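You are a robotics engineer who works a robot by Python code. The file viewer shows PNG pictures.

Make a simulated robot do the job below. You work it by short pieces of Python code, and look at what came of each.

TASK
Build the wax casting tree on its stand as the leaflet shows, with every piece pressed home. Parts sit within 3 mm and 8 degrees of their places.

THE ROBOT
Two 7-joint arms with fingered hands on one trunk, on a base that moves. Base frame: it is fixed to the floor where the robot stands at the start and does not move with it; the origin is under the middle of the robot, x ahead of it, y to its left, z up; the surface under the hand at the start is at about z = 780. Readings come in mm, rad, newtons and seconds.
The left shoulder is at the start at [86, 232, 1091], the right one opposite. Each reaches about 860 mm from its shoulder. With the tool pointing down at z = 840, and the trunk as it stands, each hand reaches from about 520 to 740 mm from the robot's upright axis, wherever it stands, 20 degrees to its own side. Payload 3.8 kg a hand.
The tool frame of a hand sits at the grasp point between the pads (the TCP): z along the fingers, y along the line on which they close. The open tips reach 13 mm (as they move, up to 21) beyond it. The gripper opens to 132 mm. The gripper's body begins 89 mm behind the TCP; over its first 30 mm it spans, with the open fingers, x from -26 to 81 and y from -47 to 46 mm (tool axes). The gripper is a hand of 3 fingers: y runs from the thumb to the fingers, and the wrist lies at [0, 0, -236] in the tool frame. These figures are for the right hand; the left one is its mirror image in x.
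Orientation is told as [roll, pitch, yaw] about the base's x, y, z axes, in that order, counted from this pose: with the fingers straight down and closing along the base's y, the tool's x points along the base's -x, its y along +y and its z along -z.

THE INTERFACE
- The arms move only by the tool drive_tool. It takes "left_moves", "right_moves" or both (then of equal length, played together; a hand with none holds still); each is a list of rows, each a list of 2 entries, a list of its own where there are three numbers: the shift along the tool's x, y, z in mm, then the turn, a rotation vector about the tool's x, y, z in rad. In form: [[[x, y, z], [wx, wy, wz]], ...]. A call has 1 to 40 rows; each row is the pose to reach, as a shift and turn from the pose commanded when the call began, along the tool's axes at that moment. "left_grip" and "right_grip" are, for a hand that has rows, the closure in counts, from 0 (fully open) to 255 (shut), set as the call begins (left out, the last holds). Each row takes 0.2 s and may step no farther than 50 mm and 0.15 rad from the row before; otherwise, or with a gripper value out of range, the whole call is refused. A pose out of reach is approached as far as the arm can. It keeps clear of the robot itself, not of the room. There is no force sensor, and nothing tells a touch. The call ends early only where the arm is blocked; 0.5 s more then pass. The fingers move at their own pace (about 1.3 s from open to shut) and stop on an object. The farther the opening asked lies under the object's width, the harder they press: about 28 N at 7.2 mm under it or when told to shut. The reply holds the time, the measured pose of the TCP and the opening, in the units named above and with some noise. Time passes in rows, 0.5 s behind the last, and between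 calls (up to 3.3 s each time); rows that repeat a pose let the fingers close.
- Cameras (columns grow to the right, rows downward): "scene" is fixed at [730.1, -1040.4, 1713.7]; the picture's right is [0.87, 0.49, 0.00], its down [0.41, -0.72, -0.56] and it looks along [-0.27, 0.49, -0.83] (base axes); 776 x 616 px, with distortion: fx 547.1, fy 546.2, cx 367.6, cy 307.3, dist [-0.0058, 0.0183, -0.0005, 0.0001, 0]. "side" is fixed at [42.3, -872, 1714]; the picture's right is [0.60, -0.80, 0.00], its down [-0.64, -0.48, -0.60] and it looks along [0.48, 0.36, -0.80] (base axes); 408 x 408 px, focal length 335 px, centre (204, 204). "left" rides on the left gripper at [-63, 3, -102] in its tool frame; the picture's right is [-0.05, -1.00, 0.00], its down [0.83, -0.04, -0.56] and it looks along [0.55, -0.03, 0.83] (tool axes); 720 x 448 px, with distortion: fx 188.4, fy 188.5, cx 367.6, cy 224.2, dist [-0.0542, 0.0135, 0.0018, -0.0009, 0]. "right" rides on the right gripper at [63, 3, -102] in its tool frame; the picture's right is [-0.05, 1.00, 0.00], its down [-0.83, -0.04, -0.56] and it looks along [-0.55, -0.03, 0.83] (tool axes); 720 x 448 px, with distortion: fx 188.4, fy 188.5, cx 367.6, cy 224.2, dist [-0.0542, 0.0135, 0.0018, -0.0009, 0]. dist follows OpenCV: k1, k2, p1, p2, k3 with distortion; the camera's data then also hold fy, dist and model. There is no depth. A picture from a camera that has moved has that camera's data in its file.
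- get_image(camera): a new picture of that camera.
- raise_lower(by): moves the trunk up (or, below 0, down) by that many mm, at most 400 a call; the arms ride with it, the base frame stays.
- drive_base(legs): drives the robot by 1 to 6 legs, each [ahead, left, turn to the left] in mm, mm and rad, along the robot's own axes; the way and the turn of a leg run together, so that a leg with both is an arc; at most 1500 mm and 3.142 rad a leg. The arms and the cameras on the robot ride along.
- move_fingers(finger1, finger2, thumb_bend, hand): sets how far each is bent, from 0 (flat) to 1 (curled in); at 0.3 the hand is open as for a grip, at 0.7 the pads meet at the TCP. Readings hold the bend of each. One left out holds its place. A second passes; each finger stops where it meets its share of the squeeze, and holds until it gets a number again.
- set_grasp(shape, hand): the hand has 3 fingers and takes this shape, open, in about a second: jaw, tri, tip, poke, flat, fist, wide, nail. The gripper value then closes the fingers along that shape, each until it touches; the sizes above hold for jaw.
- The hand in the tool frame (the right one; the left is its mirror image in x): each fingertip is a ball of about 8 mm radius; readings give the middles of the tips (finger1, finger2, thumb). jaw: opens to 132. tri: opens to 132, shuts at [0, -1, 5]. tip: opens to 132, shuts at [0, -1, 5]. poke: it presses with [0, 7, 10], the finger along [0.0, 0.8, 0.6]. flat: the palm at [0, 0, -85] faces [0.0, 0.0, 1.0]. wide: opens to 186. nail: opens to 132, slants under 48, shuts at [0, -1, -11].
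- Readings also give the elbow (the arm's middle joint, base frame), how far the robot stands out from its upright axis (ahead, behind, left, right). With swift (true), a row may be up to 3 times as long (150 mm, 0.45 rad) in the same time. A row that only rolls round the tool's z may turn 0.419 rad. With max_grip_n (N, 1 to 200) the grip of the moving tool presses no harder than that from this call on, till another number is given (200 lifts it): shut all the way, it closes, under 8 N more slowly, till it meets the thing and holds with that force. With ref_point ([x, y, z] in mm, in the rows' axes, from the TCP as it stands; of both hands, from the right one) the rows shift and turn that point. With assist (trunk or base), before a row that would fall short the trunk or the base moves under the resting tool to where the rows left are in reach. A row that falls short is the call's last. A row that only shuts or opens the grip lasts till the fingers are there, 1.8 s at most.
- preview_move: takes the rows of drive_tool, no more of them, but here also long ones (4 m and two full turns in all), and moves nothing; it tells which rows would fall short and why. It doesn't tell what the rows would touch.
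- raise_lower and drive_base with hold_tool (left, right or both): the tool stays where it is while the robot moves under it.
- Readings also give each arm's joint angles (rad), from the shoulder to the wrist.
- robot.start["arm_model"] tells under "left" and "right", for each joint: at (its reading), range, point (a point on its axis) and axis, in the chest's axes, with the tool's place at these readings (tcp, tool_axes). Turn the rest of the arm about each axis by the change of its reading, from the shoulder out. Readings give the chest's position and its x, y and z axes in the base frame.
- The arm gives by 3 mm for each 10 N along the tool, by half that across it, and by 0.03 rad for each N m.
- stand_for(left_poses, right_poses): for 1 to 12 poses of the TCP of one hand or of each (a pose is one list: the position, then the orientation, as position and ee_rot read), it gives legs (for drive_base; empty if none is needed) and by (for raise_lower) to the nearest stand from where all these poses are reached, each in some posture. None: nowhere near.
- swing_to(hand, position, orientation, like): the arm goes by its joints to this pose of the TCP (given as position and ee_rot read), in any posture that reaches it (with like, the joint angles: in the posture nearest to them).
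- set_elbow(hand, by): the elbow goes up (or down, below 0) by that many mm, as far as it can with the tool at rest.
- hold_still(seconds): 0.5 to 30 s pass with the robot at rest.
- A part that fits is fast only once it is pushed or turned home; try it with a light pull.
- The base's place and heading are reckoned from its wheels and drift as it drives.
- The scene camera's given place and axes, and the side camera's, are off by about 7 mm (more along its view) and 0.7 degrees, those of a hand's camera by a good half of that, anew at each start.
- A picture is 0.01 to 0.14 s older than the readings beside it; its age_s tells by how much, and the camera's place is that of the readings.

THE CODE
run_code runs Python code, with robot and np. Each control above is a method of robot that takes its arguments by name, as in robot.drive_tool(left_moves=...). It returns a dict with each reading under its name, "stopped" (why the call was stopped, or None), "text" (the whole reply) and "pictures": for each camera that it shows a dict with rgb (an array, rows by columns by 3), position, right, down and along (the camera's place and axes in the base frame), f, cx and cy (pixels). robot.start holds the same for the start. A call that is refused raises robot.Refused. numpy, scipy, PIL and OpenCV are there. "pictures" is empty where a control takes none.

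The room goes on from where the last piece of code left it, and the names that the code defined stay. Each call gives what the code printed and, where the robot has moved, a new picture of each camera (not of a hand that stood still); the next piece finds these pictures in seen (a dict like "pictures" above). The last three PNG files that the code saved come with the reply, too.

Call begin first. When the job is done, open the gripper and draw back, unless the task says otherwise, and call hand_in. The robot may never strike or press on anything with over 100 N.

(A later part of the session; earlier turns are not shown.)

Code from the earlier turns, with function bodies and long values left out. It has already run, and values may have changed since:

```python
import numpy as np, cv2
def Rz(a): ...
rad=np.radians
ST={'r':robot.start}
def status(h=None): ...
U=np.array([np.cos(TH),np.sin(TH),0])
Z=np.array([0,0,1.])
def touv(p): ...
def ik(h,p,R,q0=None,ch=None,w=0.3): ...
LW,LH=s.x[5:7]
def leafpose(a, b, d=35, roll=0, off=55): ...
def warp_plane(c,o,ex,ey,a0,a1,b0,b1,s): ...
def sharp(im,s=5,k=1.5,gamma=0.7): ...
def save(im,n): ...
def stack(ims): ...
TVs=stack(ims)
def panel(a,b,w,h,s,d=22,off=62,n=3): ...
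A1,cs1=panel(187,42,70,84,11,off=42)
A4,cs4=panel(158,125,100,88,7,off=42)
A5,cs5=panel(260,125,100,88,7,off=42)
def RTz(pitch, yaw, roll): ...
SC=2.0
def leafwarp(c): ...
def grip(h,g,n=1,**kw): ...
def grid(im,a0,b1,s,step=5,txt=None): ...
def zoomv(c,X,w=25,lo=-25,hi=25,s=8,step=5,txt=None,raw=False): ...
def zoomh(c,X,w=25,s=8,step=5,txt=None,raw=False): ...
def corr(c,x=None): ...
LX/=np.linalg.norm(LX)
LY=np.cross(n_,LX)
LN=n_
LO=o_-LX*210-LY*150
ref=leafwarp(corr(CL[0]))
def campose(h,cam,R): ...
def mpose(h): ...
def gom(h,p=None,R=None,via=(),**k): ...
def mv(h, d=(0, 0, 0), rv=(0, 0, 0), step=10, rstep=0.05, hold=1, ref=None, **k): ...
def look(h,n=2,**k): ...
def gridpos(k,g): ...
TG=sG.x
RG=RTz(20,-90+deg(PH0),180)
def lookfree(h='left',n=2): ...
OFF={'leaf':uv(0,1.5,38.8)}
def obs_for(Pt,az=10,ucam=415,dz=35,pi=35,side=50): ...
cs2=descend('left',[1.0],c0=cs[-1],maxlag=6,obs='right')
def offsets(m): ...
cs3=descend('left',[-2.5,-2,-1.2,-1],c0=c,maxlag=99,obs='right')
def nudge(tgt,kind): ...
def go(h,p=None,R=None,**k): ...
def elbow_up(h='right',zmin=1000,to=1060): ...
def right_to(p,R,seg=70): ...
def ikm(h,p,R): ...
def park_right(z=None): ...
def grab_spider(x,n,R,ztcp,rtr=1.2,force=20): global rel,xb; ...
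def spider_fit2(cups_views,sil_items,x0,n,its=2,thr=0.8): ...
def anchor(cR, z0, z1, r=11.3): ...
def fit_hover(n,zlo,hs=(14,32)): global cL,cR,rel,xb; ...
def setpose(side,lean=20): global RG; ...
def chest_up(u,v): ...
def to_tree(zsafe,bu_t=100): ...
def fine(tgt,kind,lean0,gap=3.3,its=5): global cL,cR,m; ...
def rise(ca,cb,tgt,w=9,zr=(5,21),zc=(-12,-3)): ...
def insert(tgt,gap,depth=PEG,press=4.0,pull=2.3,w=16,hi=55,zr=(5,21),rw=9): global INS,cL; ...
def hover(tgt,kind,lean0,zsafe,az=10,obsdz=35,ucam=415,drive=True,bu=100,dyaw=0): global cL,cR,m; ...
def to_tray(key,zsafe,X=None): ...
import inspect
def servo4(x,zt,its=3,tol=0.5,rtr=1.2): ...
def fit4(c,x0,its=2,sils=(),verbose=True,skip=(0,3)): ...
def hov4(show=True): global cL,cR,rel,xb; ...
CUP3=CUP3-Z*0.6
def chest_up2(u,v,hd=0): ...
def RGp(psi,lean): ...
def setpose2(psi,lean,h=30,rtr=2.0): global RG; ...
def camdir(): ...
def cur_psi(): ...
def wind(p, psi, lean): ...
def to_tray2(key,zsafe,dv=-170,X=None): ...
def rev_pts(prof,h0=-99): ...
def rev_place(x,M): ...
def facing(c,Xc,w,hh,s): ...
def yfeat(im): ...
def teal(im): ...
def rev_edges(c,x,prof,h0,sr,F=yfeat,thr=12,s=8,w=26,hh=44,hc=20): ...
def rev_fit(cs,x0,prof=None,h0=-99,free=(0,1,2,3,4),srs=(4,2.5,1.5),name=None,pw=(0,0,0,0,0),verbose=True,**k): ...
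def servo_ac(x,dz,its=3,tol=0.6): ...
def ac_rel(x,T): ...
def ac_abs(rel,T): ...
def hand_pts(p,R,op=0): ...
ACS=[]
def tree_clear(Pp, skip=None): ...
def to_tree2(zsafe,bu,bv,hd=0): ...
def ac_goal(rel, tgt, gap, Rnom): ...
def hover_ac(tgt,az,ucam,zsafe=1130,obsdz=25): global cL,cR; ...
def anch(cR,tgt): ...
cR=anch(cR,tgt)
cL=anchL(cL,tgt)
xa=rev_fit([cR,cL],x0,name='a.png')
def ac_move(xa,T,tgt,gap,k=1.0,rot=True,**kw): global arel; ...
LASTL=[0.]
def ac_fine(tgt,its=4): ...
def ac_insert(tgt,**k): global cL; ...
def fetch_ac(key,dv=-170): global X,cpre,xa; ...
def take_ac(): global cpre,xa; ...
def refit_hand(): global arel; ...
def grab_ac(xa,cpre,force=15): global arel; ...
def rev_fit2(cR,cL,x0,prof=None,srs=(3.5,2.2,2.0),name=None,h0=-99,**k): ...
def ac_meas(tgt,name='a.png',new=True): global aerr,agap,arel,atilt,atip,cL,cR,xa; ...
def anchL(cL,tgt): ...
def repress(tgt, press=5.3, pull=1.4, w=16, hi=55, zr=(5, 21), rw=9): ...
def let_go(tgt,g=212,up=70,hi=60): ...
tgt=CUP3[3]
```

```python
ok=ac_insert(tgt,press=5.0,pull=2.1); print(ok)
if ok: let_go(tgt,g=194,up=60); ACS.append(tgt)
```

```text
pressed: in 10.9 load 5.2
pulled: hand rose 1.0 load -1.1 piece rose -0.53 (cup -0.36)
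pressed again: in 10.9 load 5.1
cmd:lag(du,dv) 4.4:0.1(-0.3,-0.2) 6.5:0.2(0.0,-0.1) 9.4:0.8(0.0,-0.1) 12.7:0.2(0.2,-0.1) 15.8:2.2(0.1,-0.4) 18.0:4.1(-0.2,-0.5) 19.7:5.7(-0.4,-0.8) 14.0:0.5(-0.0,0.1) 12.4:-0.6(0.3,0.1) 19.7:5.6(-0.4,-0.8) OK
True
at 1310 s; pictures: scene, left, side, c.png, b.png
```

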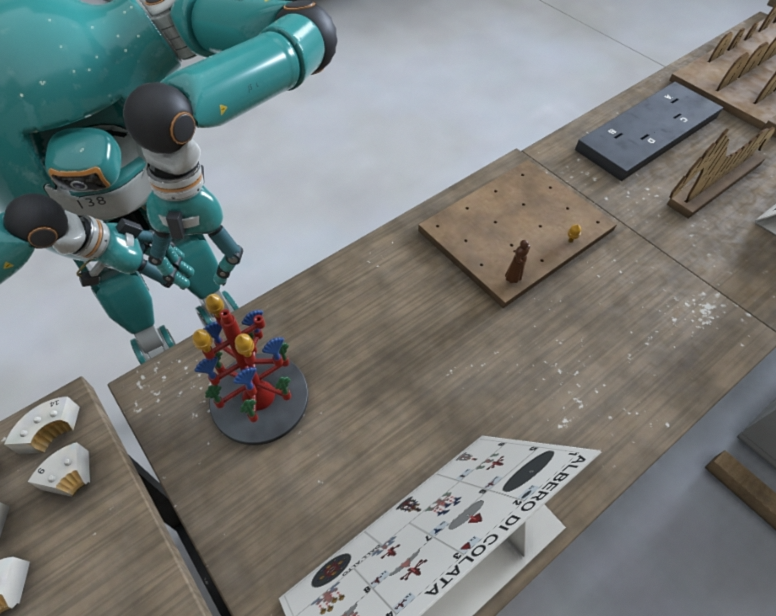

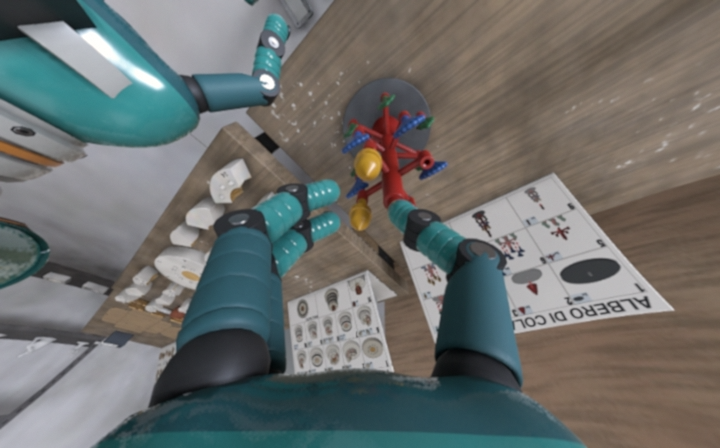

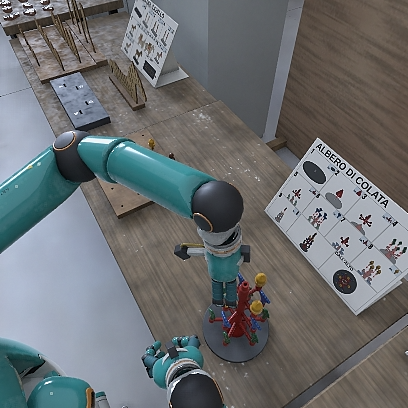

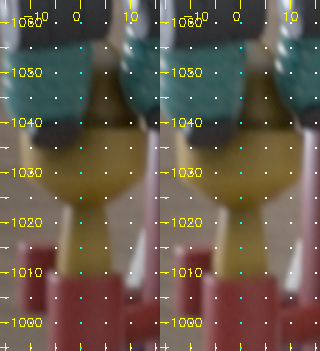

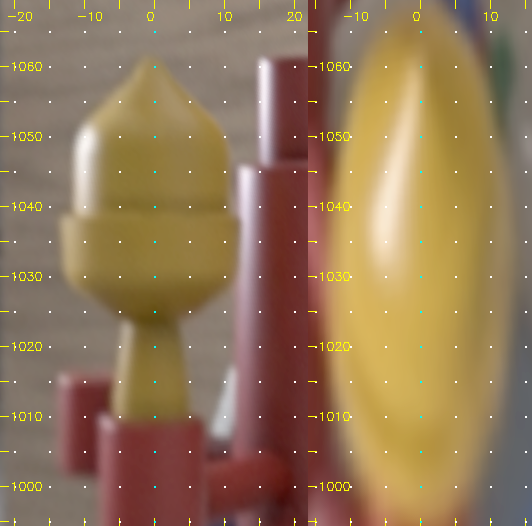

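```python
setpose2(0,12,h=36)
for R_ in (RG,RGp(0,5)): print(tree_clear(hand_pts(CUP3[2]+OFF['acorn'],R_,2)),tree_clear(hand_pts(CUP3[2]+OFF['acorn'],R_,10)))
for az,uc in ((5,410),(10,410)):
    p,Ro=obs_for(CUP3[2],az,uc,25)
    q,e,mg=ik('right',p,Ro,ch=chest_up2(100,-540)); print(az,uc,touv(p),min(tree_clear(hand_pts(p,Ro,3)).values()),np.round(q,2),round(e,1))
c=fetch_ac('D3',dv=-110); status('left')
```

```text
{'trunk': 15.2, 'cup3': 25.6, 'fan': 49.4, 'leaf': 118.5, 'acorn': 17.2} {'trunk': 19.2, 'cup3': 28.5, 'fan': 48.5, 'leaf': 118.9, 'acorn': 14.7}
{'trunk': 15.5, 'cup3': 27.0, 'fan': 50.7, 'leaf': 119.8, 'acorn': 15.4} {'trunk': 19.5, 'cup3': 29.8, 'fan': 49.8, 'leaf': 120.2, 'acorn': 13.2}
5 410 [ 475.61 -452.67  986.98] 67.9 [ 1.67  0.69 -1.36  2.17  1.06 -1.1  -0.55] 0.0
10 410 [ 467.65 -464.73  986.98] 69.7 [ 1.62  0.74 -1.32  2.21  1.09 -1.08 -0.68] 0.0
base [64.94 71.78 -0.35]
base [113.64  52.72  -0.06]
rev [691.16 163.19 802.4 ] tilt [0. 0.] n [87] res 0.33
expected [687.2  165.57 802.4 ]
left [689.1 -12.2 889. ] rot deg [-0.4  12.26 73.91] open 33.9 q [ 1.4   0.67 -1.17  1.12  1.58 -1.36 -2.43] elb [ 518.2  272.1 1145.5]
t 1330.1 base [105.5, 46.9, -0.301] chest [90.9, 53.3, 1184.2] trunk [-482.0, 0.0] out [640.0, 280.0, 408.0, 529.0]
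at 1330 s; pictures: scene, right, left, side, a.png
```

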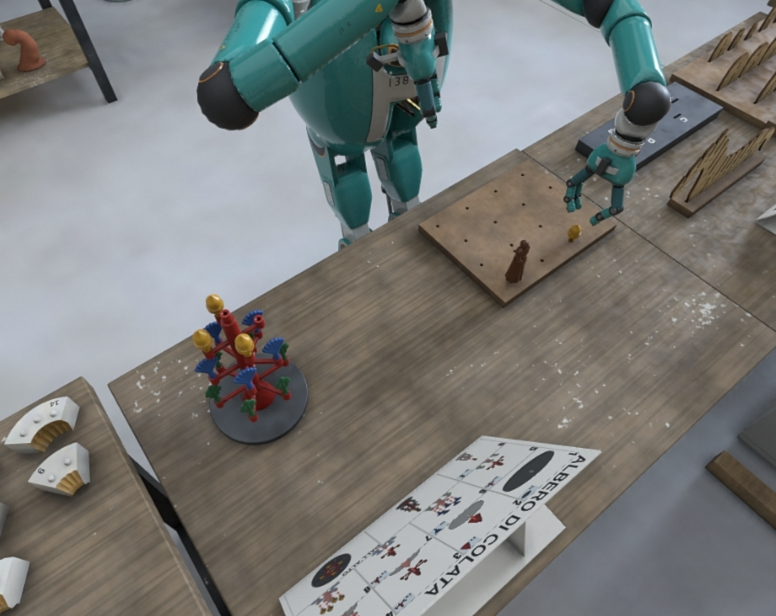

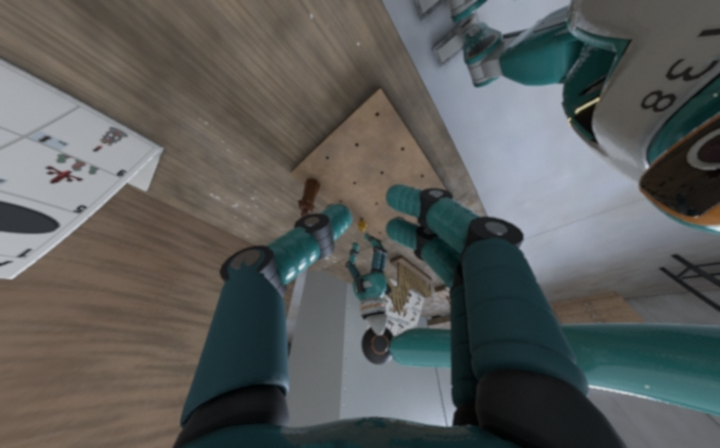

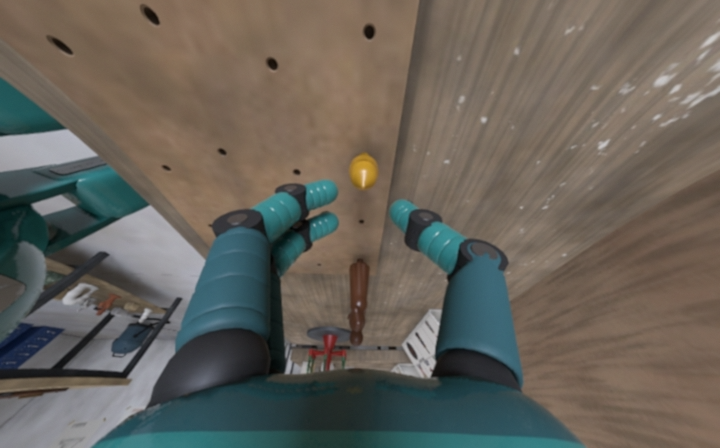

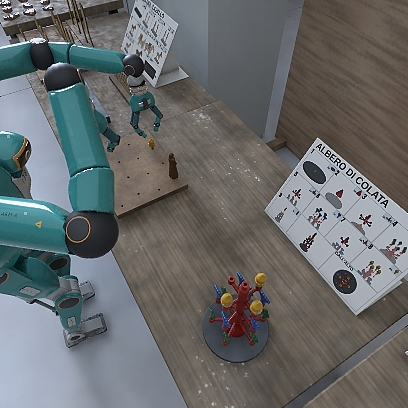

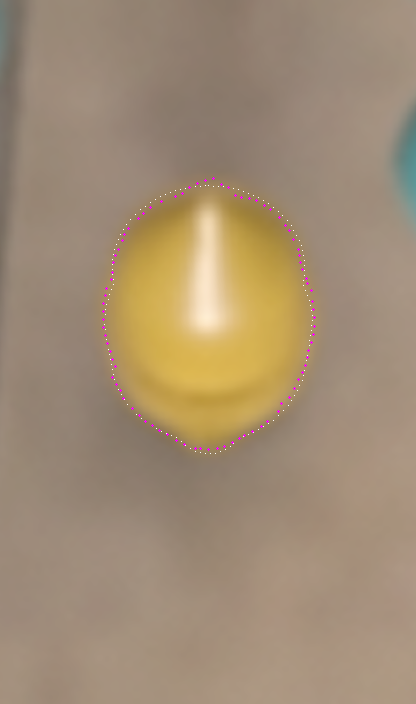

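```python
take_ac()
assert 9<ST['r']['left_opening']<16
tgt=CUP3[2]; LASTL[0]=0
to_tree2(1140,100,-550); refit_hand()
hover_ac(tgt,5,415)
ac_meas(tgt)
save(np.hstack([zoomv(cR,tgt,20,-15,70,8),zoomv(cL,tgt,20,-15,70,8)]),'c.png')
```

```text
acorn [691.21 163.3 ] err tool [ 2.13 -1.75  4.81] deg [0.11 0.44 0.04]
 acorn [691.34 163.71] err tool [ 0.25 -0.05 -0.15] deg [ 0.17  0.33 -0.09]
 acorn [689.37 164.2 ] err tool [ 0.53 -0.23 -0.23] deg [ 0.19  0.37 -0.09]
closed 14.3 [[-11.3, 13.1, 5.1], [12.6, 13.7, 4.8], [0.4, -15.1, 2.9]]
lifted [-0.11 -1.1  30.67] 13.1 [[-11.4, 12.0, 5.3], [12.6, 13.7, 4.8], [-0.2, -14.8, 2.8]]
rev [692.73 160.5  832.47] tilt [-1.9   5.76] n [49] res 0.35
(array([-3.77, -0.14, 40.52]), array([ 0.11,  0.03, -0.99]))
base [70.31 13.47 -0.52]
base [ 106.41 -543.64    0.22]
rev [ 586.86 -415.28 1099.76] tilt [-4.08  2.18] n [44] res 0.24
(array([-5.77, -1.31, 40.09]), array([ 0.17,  0.06, -0.98]))
relocate: coarse [-3.86 -3.68] shift [-4.74 -3.57  0.41] mrad [ 2.1  -1.74 -6.14] sd 0.30
relocate: coarse [ 0.89 -0.08] shift [-0.08  0.18  0.37] mrad [ 1.72 -1.91 -0.78] sd 0.30
  short by [-1.56  2.36 -1.09] 0.15980464136331382 
reg left 247 44 med 0.31 dx [ 0.64 -0.58 -0.37  0.69  1.33  1.71] sd 0.22
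reg right 75 44 med 0.33 dx [-2.   -0.93  2.84 -1.19  0.98 -2.09] sd 0.37
 cup in holder -0.03 q0.94
 cup in watcher -0.20
rev [ 607.63 -526.25 1037.92] tilt [1.57 3.68] n [97, 49] nu [ 0.21 -0.93  1.    1.96] res 0.38
 across watcher 3.00 (bar 2.50) across holder -1.25 (cen -1.20)
 tip off [ 1.   -2.7  18.04]
at 1354 s; pictures: scene, right, left, side, b.png, a.png, c.png
```

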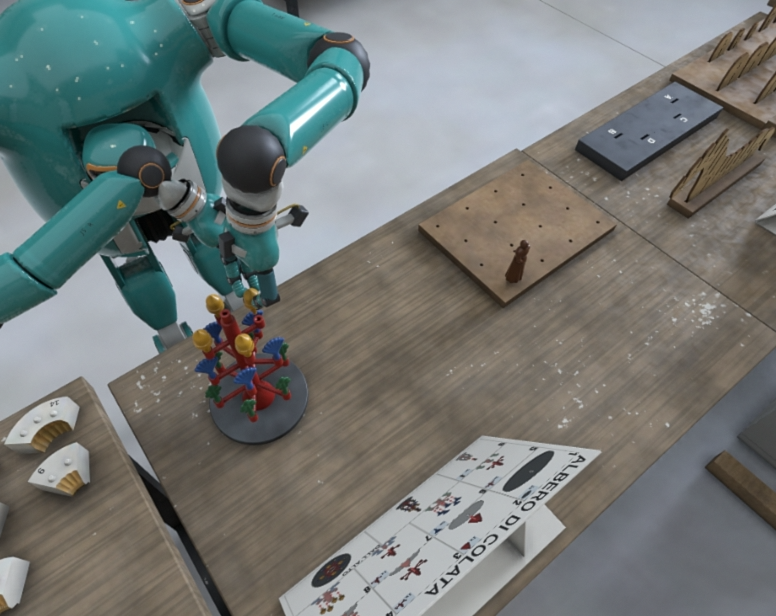

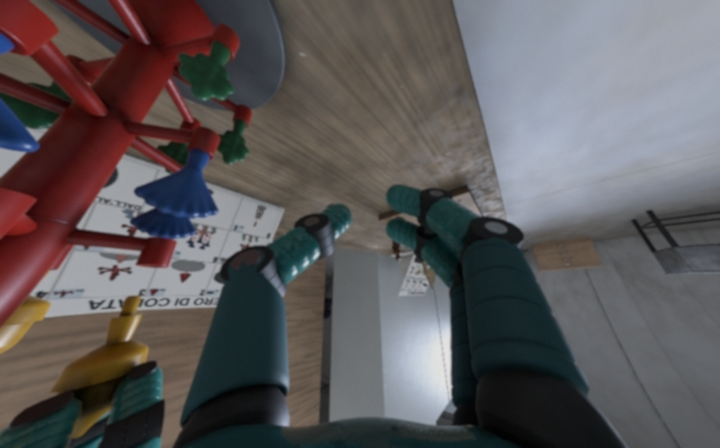

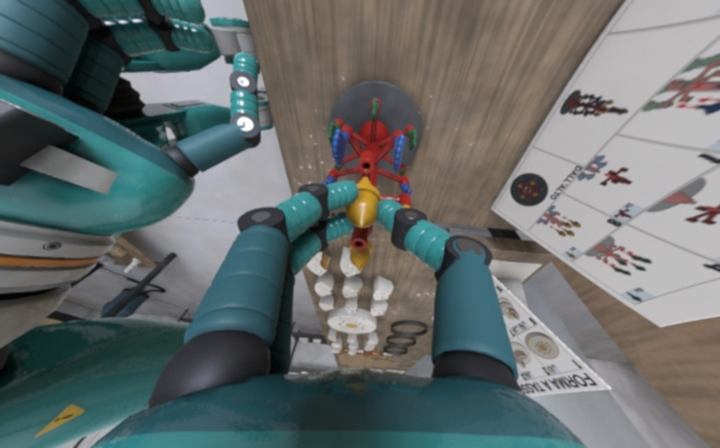

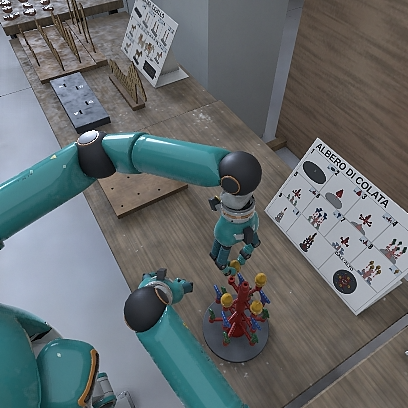

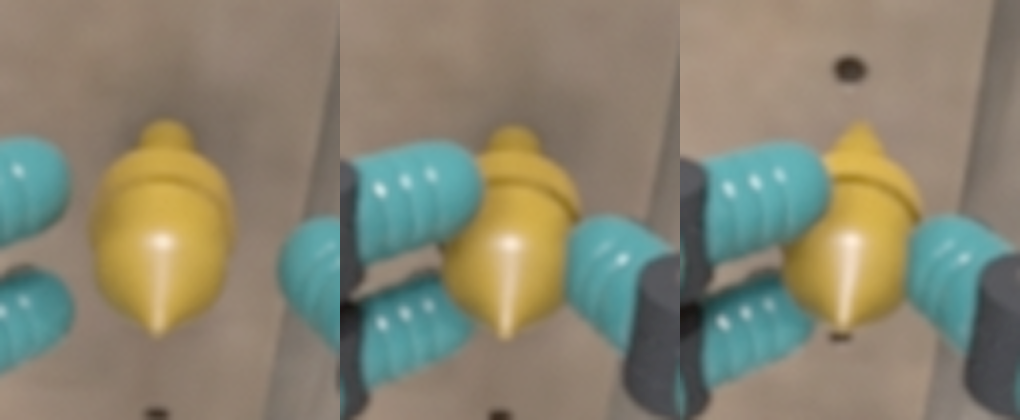

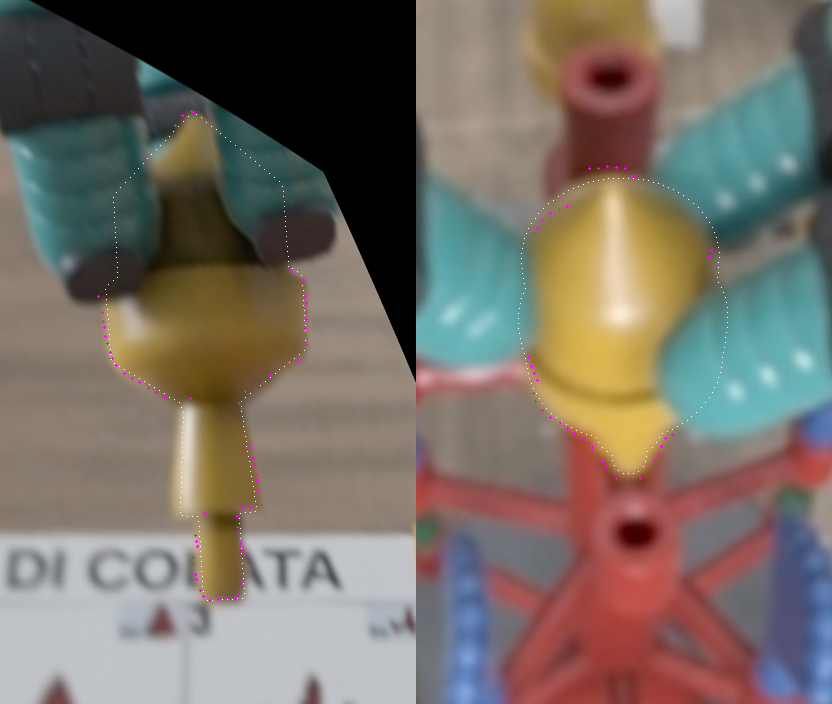

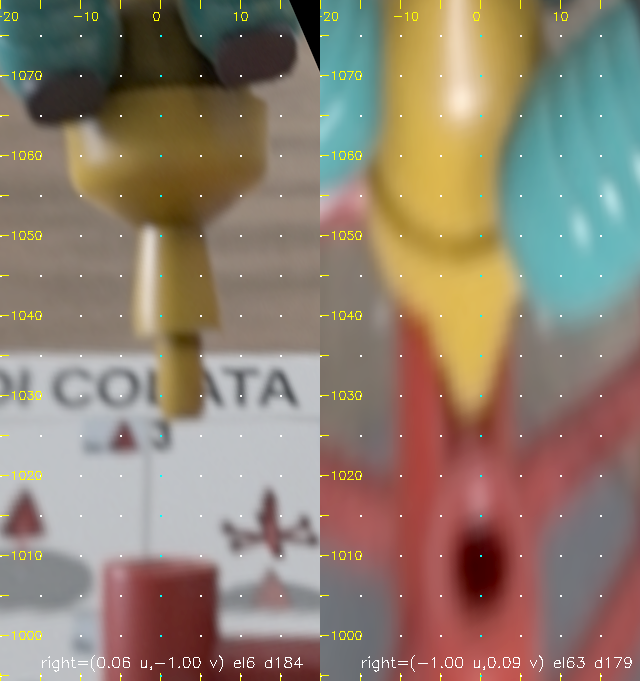

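```python
def ac_fine(tgt,its=4):
    for i in range(its):
        ac_move(xa,cL['T'],tgt,3.5,k=0.9 if i==0 else 0.65,rot=atilt>1.2); ac_meas(tgt)
        if aerr<0.6 and agap<5 and atilt<1.8: break
ac_move(xa,cL['T'],tgt,8); ac_meas(tgt)
ac_fine(tgt)
save(np.hstack([zoomv(cR,tgt,20,-15,60,9),zoomv(cL,tgt,20,-15,60,9)]),'b.png')
```

```text
move [-2.38 -0.54 -9.85] [ 3.68 -1.57  0.  ] clear 15.3
 cup in holder -0.03 q0.89
 cup in watcher -0.15
rev [ 607.1  -524.99 1027.6 ] tilt [0.63 0.6 ] n [84, 47] nu [ 0.16 -0.67  0.65  2.07] res 0.28
 across watcher 1.16 (bar 1.16) across holder -0.69 (cen -0.74)
 tip off [ 0.67 -1.12  7.7 ]
 move [-0.67  1.12 -4.2 ] [0. 0. 0.] clear 15.9
 cup in holder -0.03 q0.63
 cup in watcher -0.20
rev [ 606.69 -523.6  1023.6 ] tilt [0.43 0.52] n [88, 48] nu [ 0.16 -0.62  0.62  1.78] res 0.37
 across watcher -0.27 (bar -0.27) across holder -0.26 (cen -0.11)
 tip off [0.19 0.28 3.7 ]
at 1356 s; pictures: scene, left, side, a.png, b.png
```

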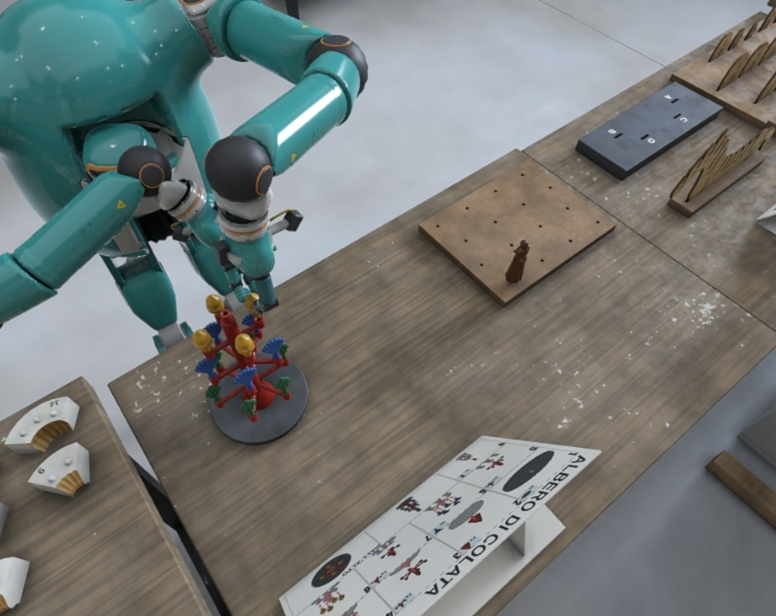

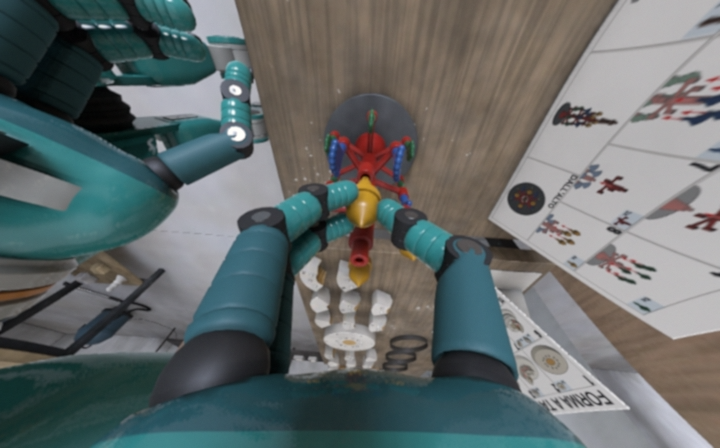

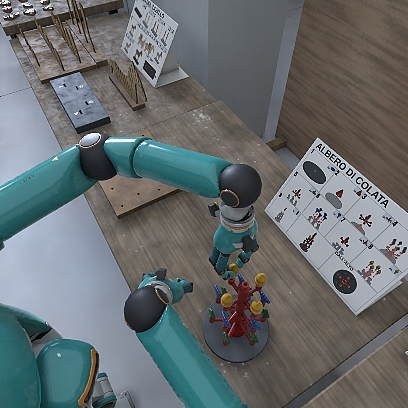

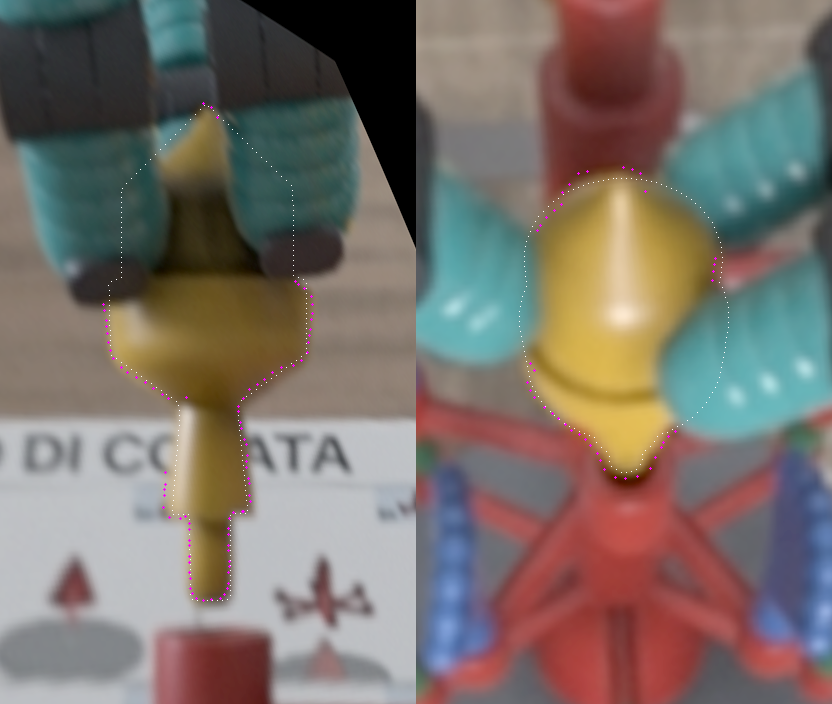

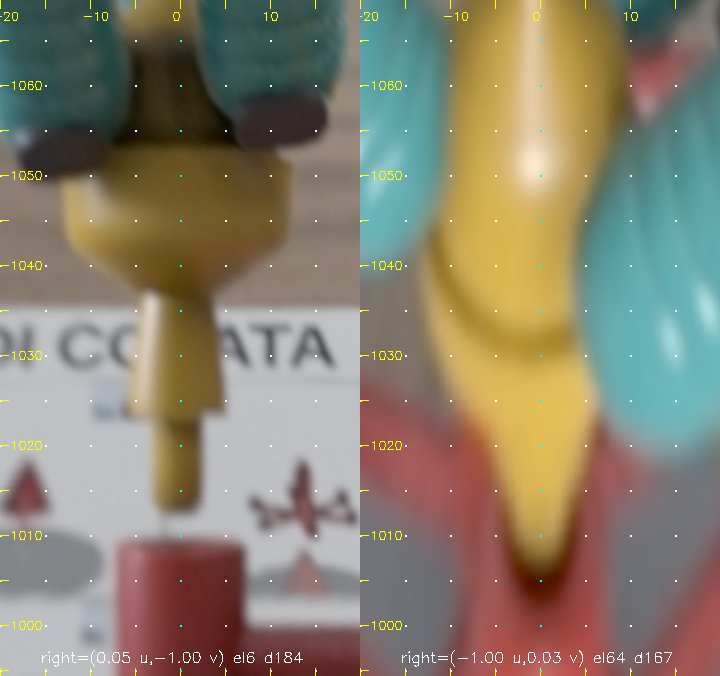

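```python
ok=ac_insert(tgt,press=5.0,pull=2.1); print(ok)
if ok: let_go(tgt,g=194,up=60); ACS.append(tgt)
```

```text
pressed: in 11.0 load 5.3
pulled: hand rose 1.0 load -1.1 piece rose -0.74 (cup -0.98)
pressed again: in 11.4 load 4.9
cmd:lag(du,dv) 4.9:0.3(-0.5,-0.3) 7.2:1.6(-0.3,-0.4) 11.3:1.1(-0.4,-0.5) 13.5:0.7(-0.1,-0.2) 16.9:2.5(0.2,-0.6) 19.1:4.4(-0.5,-0.3) 20.9:6.1(-0.2,-0.3) 15.1:0.8(0.3,-0.4) 13.5:-0.2(0.2,-0.5) 20.9:5.8(0.1,-0.1) OK
True
at 1373 s; pictures: scene, left, side, c.png, b.png
```

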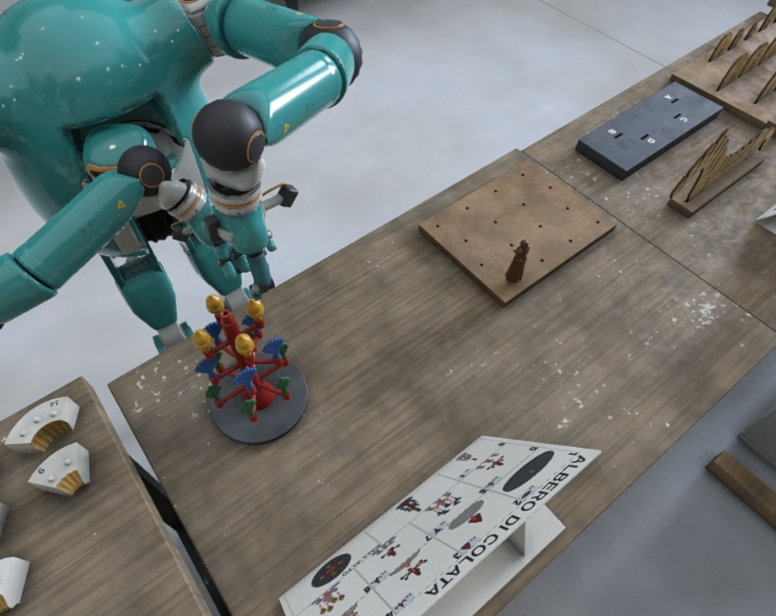

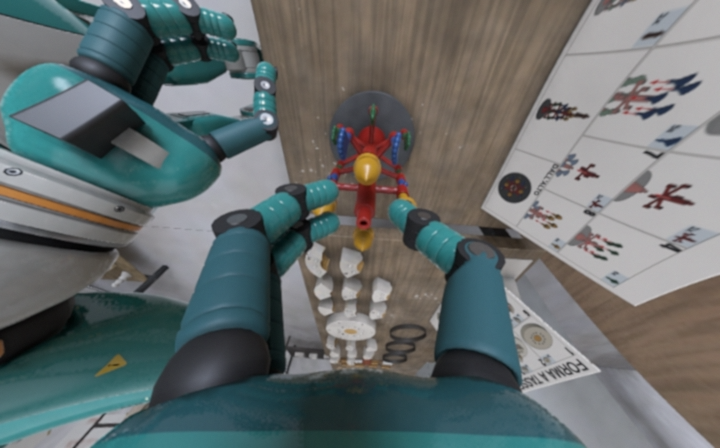

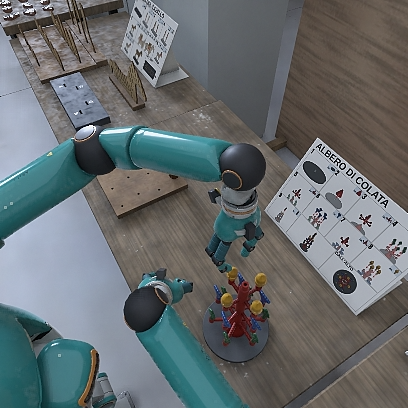

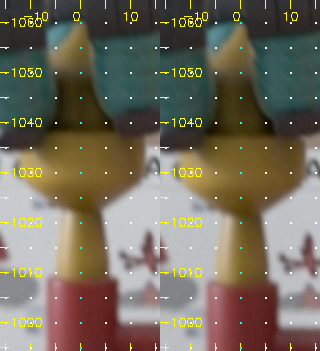

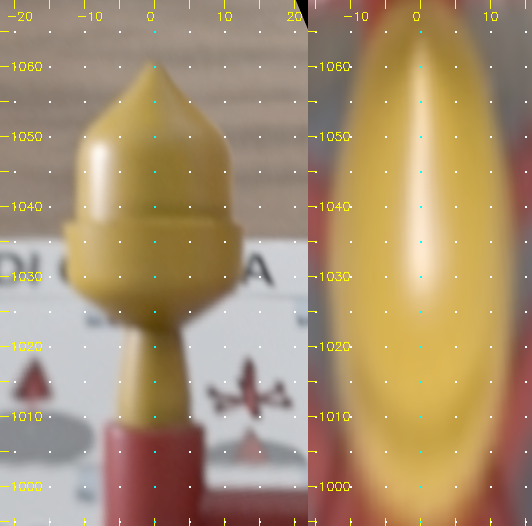

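```python
print(ref.shape,ref.dtype,SC,LW,LH,LO,LX,LY)
print([ (k,type(globals()[k]).__name__, len(globals()[k]) if hasattr(globals()[k],'__len__') else '') for k in ('LV','TV','TVs','A1','A2','A3','A4','A5','cs1','cs2','cs3','cs4','cs5','SV','ALL','CL')])
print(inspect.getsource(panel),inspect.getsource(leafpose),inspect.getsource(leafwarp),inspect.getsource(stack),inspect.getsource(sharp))
im=ref if ref.ndim==3 else np.stack([ref]*3,-1)
im=np.clip(im*(255 if im.max()<=2 else 1),0,255).astype(np.uint8); save(im,'a.png')
```

```text
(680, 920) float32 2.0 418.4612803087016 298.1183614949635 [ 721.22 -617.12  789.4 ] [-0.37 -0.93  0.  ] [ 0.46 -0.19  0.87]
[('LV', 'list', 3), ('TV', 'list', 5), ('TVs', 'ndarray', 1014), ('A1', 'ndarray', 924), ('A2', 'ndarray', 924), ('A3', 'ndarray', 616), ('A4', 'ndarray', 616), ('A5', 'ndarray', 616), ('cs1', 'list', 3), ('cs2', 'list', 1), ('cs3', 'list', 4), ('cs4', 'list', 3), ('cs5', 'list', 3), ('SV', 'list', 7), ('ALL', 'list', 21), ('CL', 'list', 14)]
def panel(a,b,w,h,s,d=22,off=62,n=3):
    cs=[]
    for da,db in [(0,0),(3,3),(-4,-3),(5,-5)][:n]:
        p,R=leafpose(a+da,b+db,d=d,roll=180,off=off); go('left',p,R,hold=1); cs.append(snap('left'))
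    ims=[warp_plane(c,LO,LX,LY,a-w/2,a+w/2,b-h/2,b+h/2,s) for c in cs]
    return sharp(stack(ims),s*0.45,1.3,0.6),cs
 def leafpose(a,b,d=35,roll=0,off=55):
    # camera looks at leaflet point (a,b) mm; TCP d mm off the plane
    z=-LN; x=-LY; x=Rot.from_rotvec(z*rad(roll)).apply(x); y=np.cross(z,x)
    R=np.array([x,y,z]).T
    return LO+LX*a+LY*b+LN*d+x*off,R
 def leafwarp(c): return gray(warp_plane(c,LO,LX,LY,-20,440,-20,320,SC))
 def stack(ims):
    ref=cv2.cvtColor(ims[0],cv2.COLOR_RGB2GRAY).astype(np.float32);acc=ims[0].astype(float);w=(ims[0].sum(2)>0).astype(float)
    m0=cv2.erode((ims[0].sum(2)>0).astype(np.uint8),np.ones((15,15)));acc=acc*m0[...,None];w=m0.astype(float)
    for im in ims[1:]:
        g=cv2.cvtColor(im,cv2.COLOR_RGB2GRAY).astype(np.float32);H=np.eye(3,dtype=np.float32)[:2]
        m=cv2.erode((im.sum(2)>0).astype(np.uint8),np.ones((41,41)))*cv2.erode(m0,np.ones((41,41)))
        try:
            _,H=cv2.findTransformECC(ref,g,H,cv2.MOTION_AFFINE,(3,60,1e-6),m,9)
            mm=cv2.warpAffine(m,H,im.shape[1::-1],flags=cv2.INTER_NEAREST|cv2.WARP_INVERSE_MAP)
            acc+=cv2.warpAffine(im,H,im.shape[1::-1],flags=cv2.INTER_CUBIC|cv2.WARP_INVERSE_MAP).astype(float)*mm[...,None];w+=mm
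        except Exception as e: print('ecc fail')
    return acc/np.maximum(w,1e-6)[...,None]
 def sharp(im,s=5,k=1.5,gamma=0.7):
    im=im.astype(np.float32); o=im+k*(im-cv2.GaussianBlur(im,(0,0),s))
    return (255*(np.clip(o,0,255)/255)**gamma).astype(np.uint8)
at 1373 s; pictures: a.png
```

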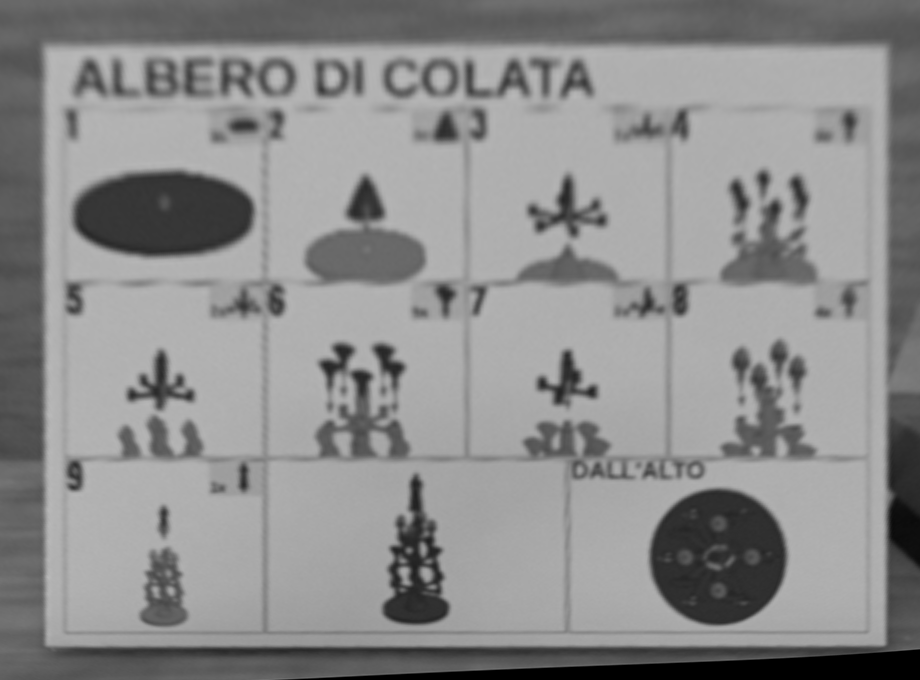

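```python
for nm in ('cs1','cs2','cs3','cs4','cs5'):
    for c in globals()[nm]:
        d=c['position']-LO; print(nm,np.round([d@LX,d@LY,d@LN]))
def best(a,b,w,h,s,n=3):
    cs=sorted(cs1+cs2+cs3+cs4+cs5,key=lambda c:np.linalg.norm(c['position']-(LO+LX*a+LY*b)))[:n]
    return sharp(stack([warp_plane(corr(c),LO,LX,LY,a-w/2,a+w/2,b-h/2,b+h/2,s) for c in cs]),s*0.45,1.3,0.6)
save(np.hstack([best(62,55,30,50,16),best(188,60,40,50,16),best(340,41,50,50,16)]),'a.png')
```

```text
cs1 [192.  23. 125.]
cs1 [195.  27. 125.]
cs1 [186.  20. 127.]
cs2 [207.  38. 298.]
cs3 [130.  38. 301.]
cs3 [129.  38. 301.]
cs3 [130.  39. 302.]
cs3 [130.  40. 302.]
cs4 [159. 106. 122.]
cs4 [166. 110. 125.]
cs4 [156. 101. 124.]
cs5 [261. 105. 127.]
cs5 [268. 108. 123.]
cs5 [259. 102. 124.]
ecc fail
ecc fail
at 1373 s; pictures: a.png
```

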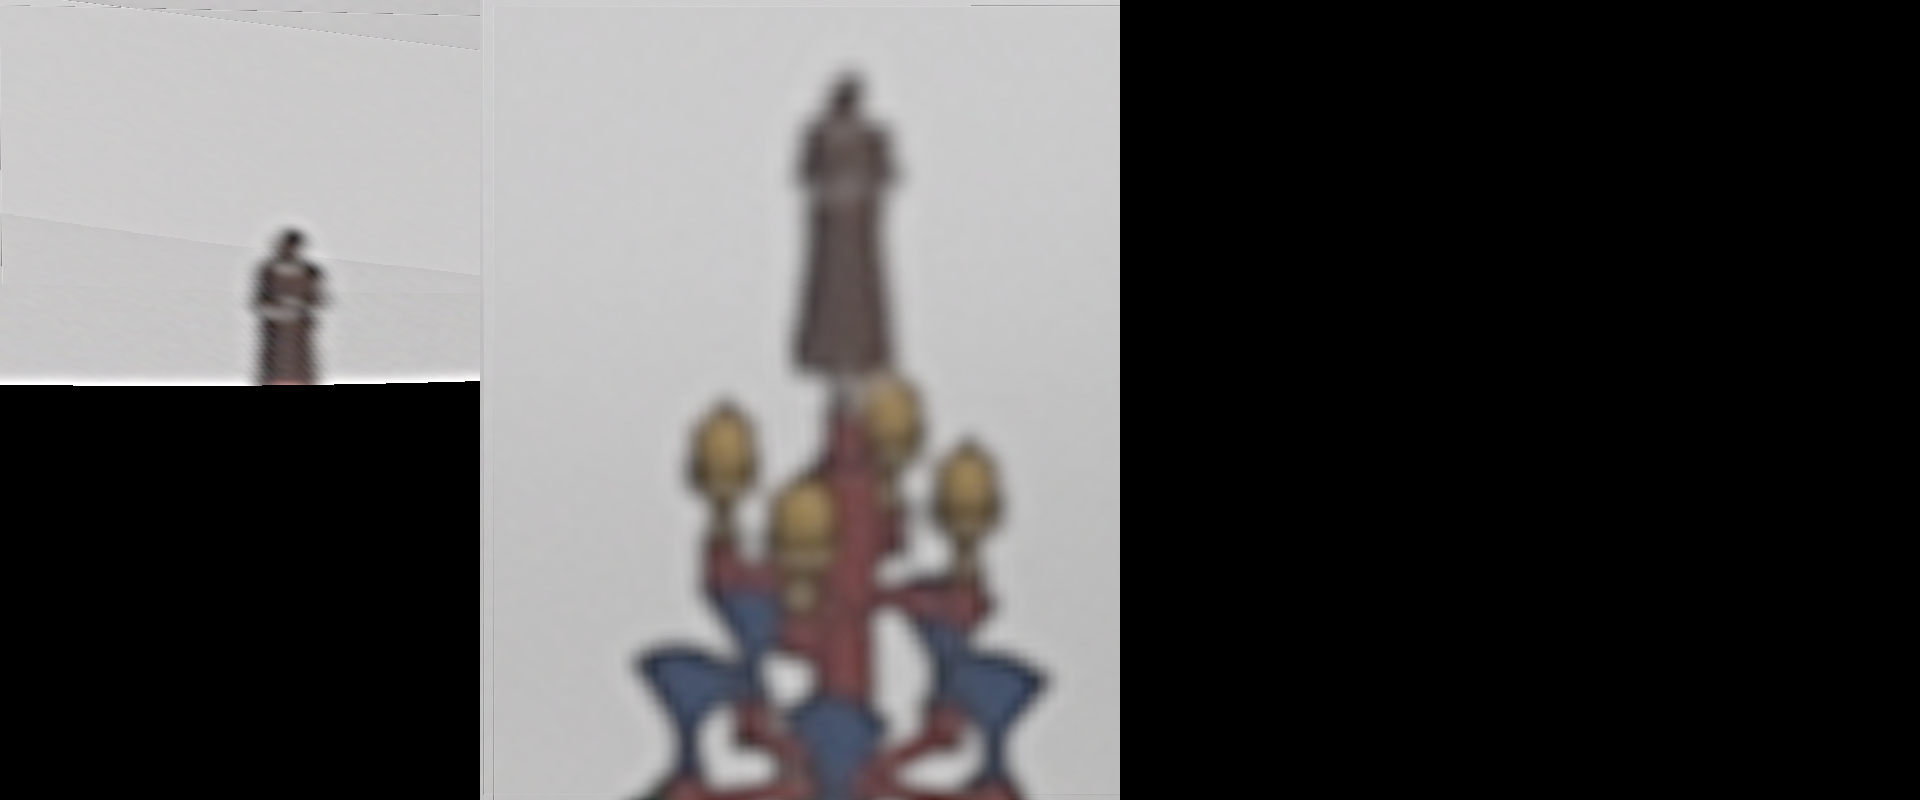

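```python
XFg=gridpos('D1',TG); print(touv(XFg))
setpose2(60,12); grip('left',215)
to_tray2('D1',1140,dv=-110,X=XFg)
def fig_clear(p,R,op=3,F=None):
    F=XFg if F is None else F; Pp=hand_pts(p,R,op); d=np.hypot(np.maximum(np.linalg.norm((Pp-F)[:,:2],axis=1)-20,0),np.maximum(Pp[:,2]-930,0)); return d.min()-9,Pp[:,2].min()
def figview(az,el,D,side,lean=35,zc=895):
    d=Rz(rad(az))@U; cam=XFg*[1,1,0]+Z*zc-d*D*np.cos(rad(el))+Z*D*np.sin(rad(el)); return campose('left',cam,RTz(lean,az+side,180))
for a in ((20,25,140,-52,30),(20,25,150,-50,30),(20,25,130,-55,30)):
    p,R=figview(*a); print(a,touv(p),fig_clear(p,R),ikm('left',p,R))
p,R=figview(20,25,145,-52,30); assert fig_clear(p,R)[0]>25
gom('left',p*[1,1,0]+Z*1000,R,step=30); gom('left',p,R,step=20,hold=2)
cf1=lookfree(n=4)
im,pj=facing(cf1,XFg*[1,1,0]+Z*868,35,70,7); save(sharp(im,4,0.8,0.55),'a.png')
```

```text
[691.96 -13.79 802.4 ]
base [  71.01 -121.2    -0.02]
base [ 112.31 -125.11    0.15]
(20, 25, 140, -52, 30) [ 663.84 -110.58  897.33] (np.float64(23.101295589172096), np.float64(887.001838438763)) ([1.38, 0.69, -1.3, 1.64, 1.04, -1.06, -0.78], np.float64(0.0), np.float64(0.87))
(20, 25, 150, -50, 30) [ 657.13 -110.47  901.56] (np.float64(27.582575040998563), np.float64(891.22802105617)) ([1.4, 0.7, -1.32, 1.68, 1.02, -1.08, -0.7], np.float64(0.0), np.float64(0.83))
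(20, 25, 130, -55, 30) [ 669.44 -112.18  893.11] (np.float64(21.926895674155872), np.float64(882.7756558213559)) ([1.36, 0.68, -1.28, 1.6, 1.06, -1.04, -0.88], np.float64(0.0), np.float64(0.91))
  short by [ 0.7 -2.8  1.8] 0.19292183118058526 
  short by [ 1.7   2.8  -2.85] 0.42976607397586175
at 1392 s; pictures: scene, right, left, side, a.png
```

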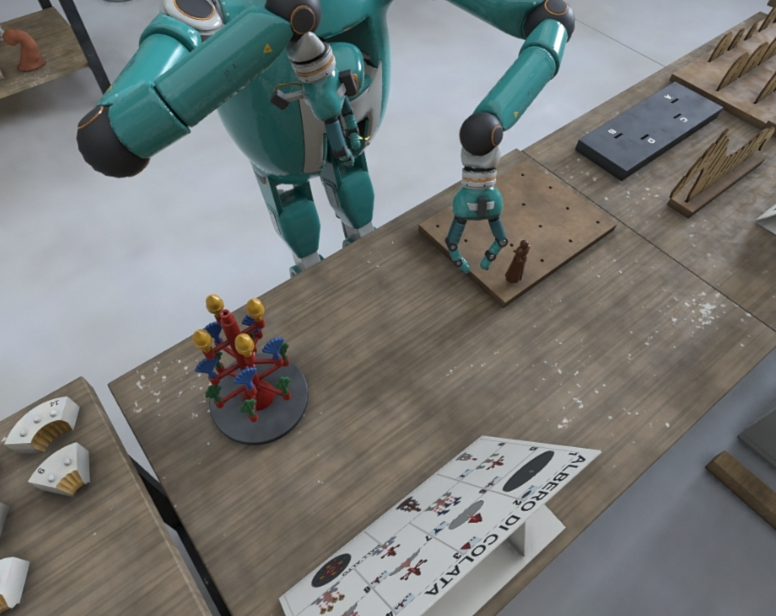

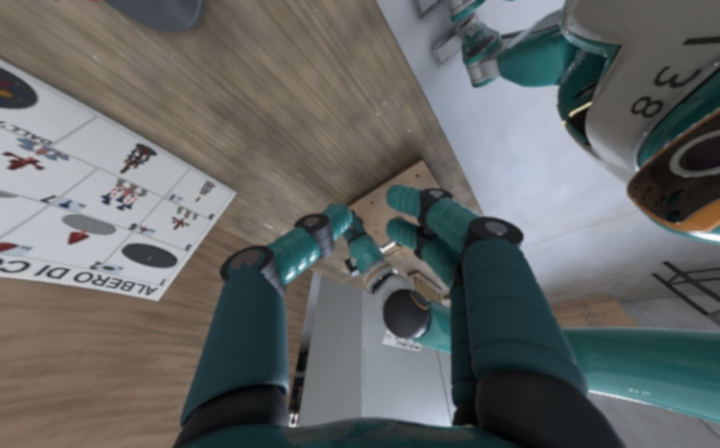

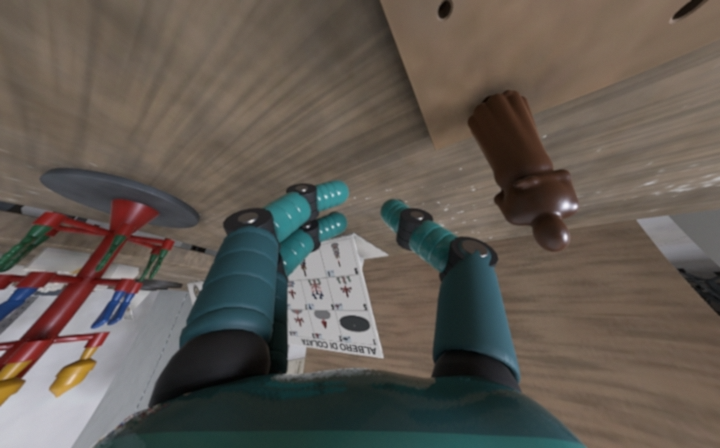

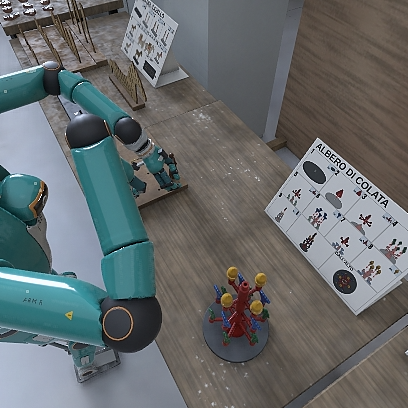

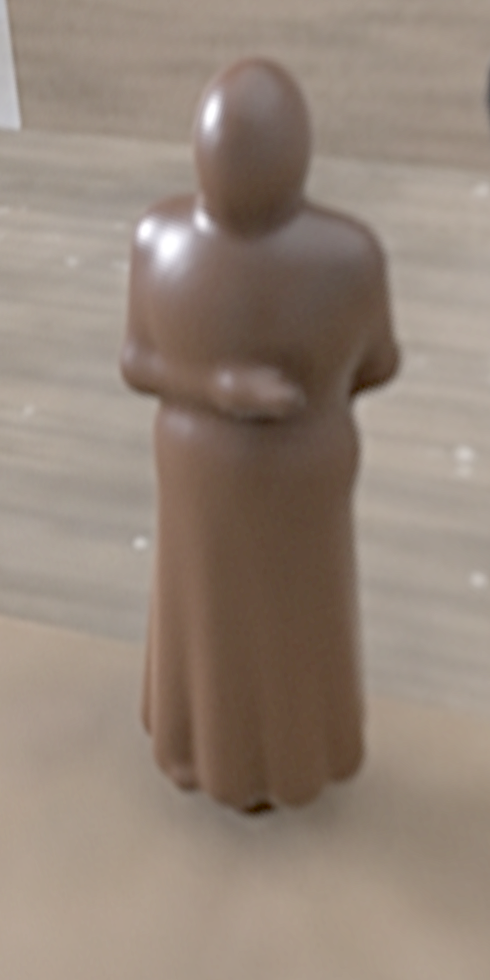

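```python
p,R=mpose('left'); gom('left',p*[1,1,0]+Z*1000,R,step=25)
RF=RGp(0,0)
pc,_=campose('left',XFg*[1,1,0]+Z*1060,RF); print(touv(pc))
gom('left',pc*[1,1,0]+Z*1000,RF,step=25); gom('left',pc,RF,step=15,hold=2)
cf2=lookfree(n=4); print(touv(corr(cf2)['position']))
a=zoomh(cf2,XFg*[1,1,0]+Z*895,32,10,raw=True)
save(grid(sharp(a,5,0.8,0.55),-32,32,10,5),'a.png')
print(TVs.shape); save(sharp(TVs,5,1.3,0.55) if TVs.dtype!=np.uint8 else TVs,'b.png')
```

```text
[696.28 -76.71 958.  ]
  short by [-0.18 -3.77  2.  ] 0.4281967813640217 
[ 694.79  -14.77 1061.37]
(1014, 1014, 3)
at 1397 s; pictures: scene, left, side, a.png, b.png
```

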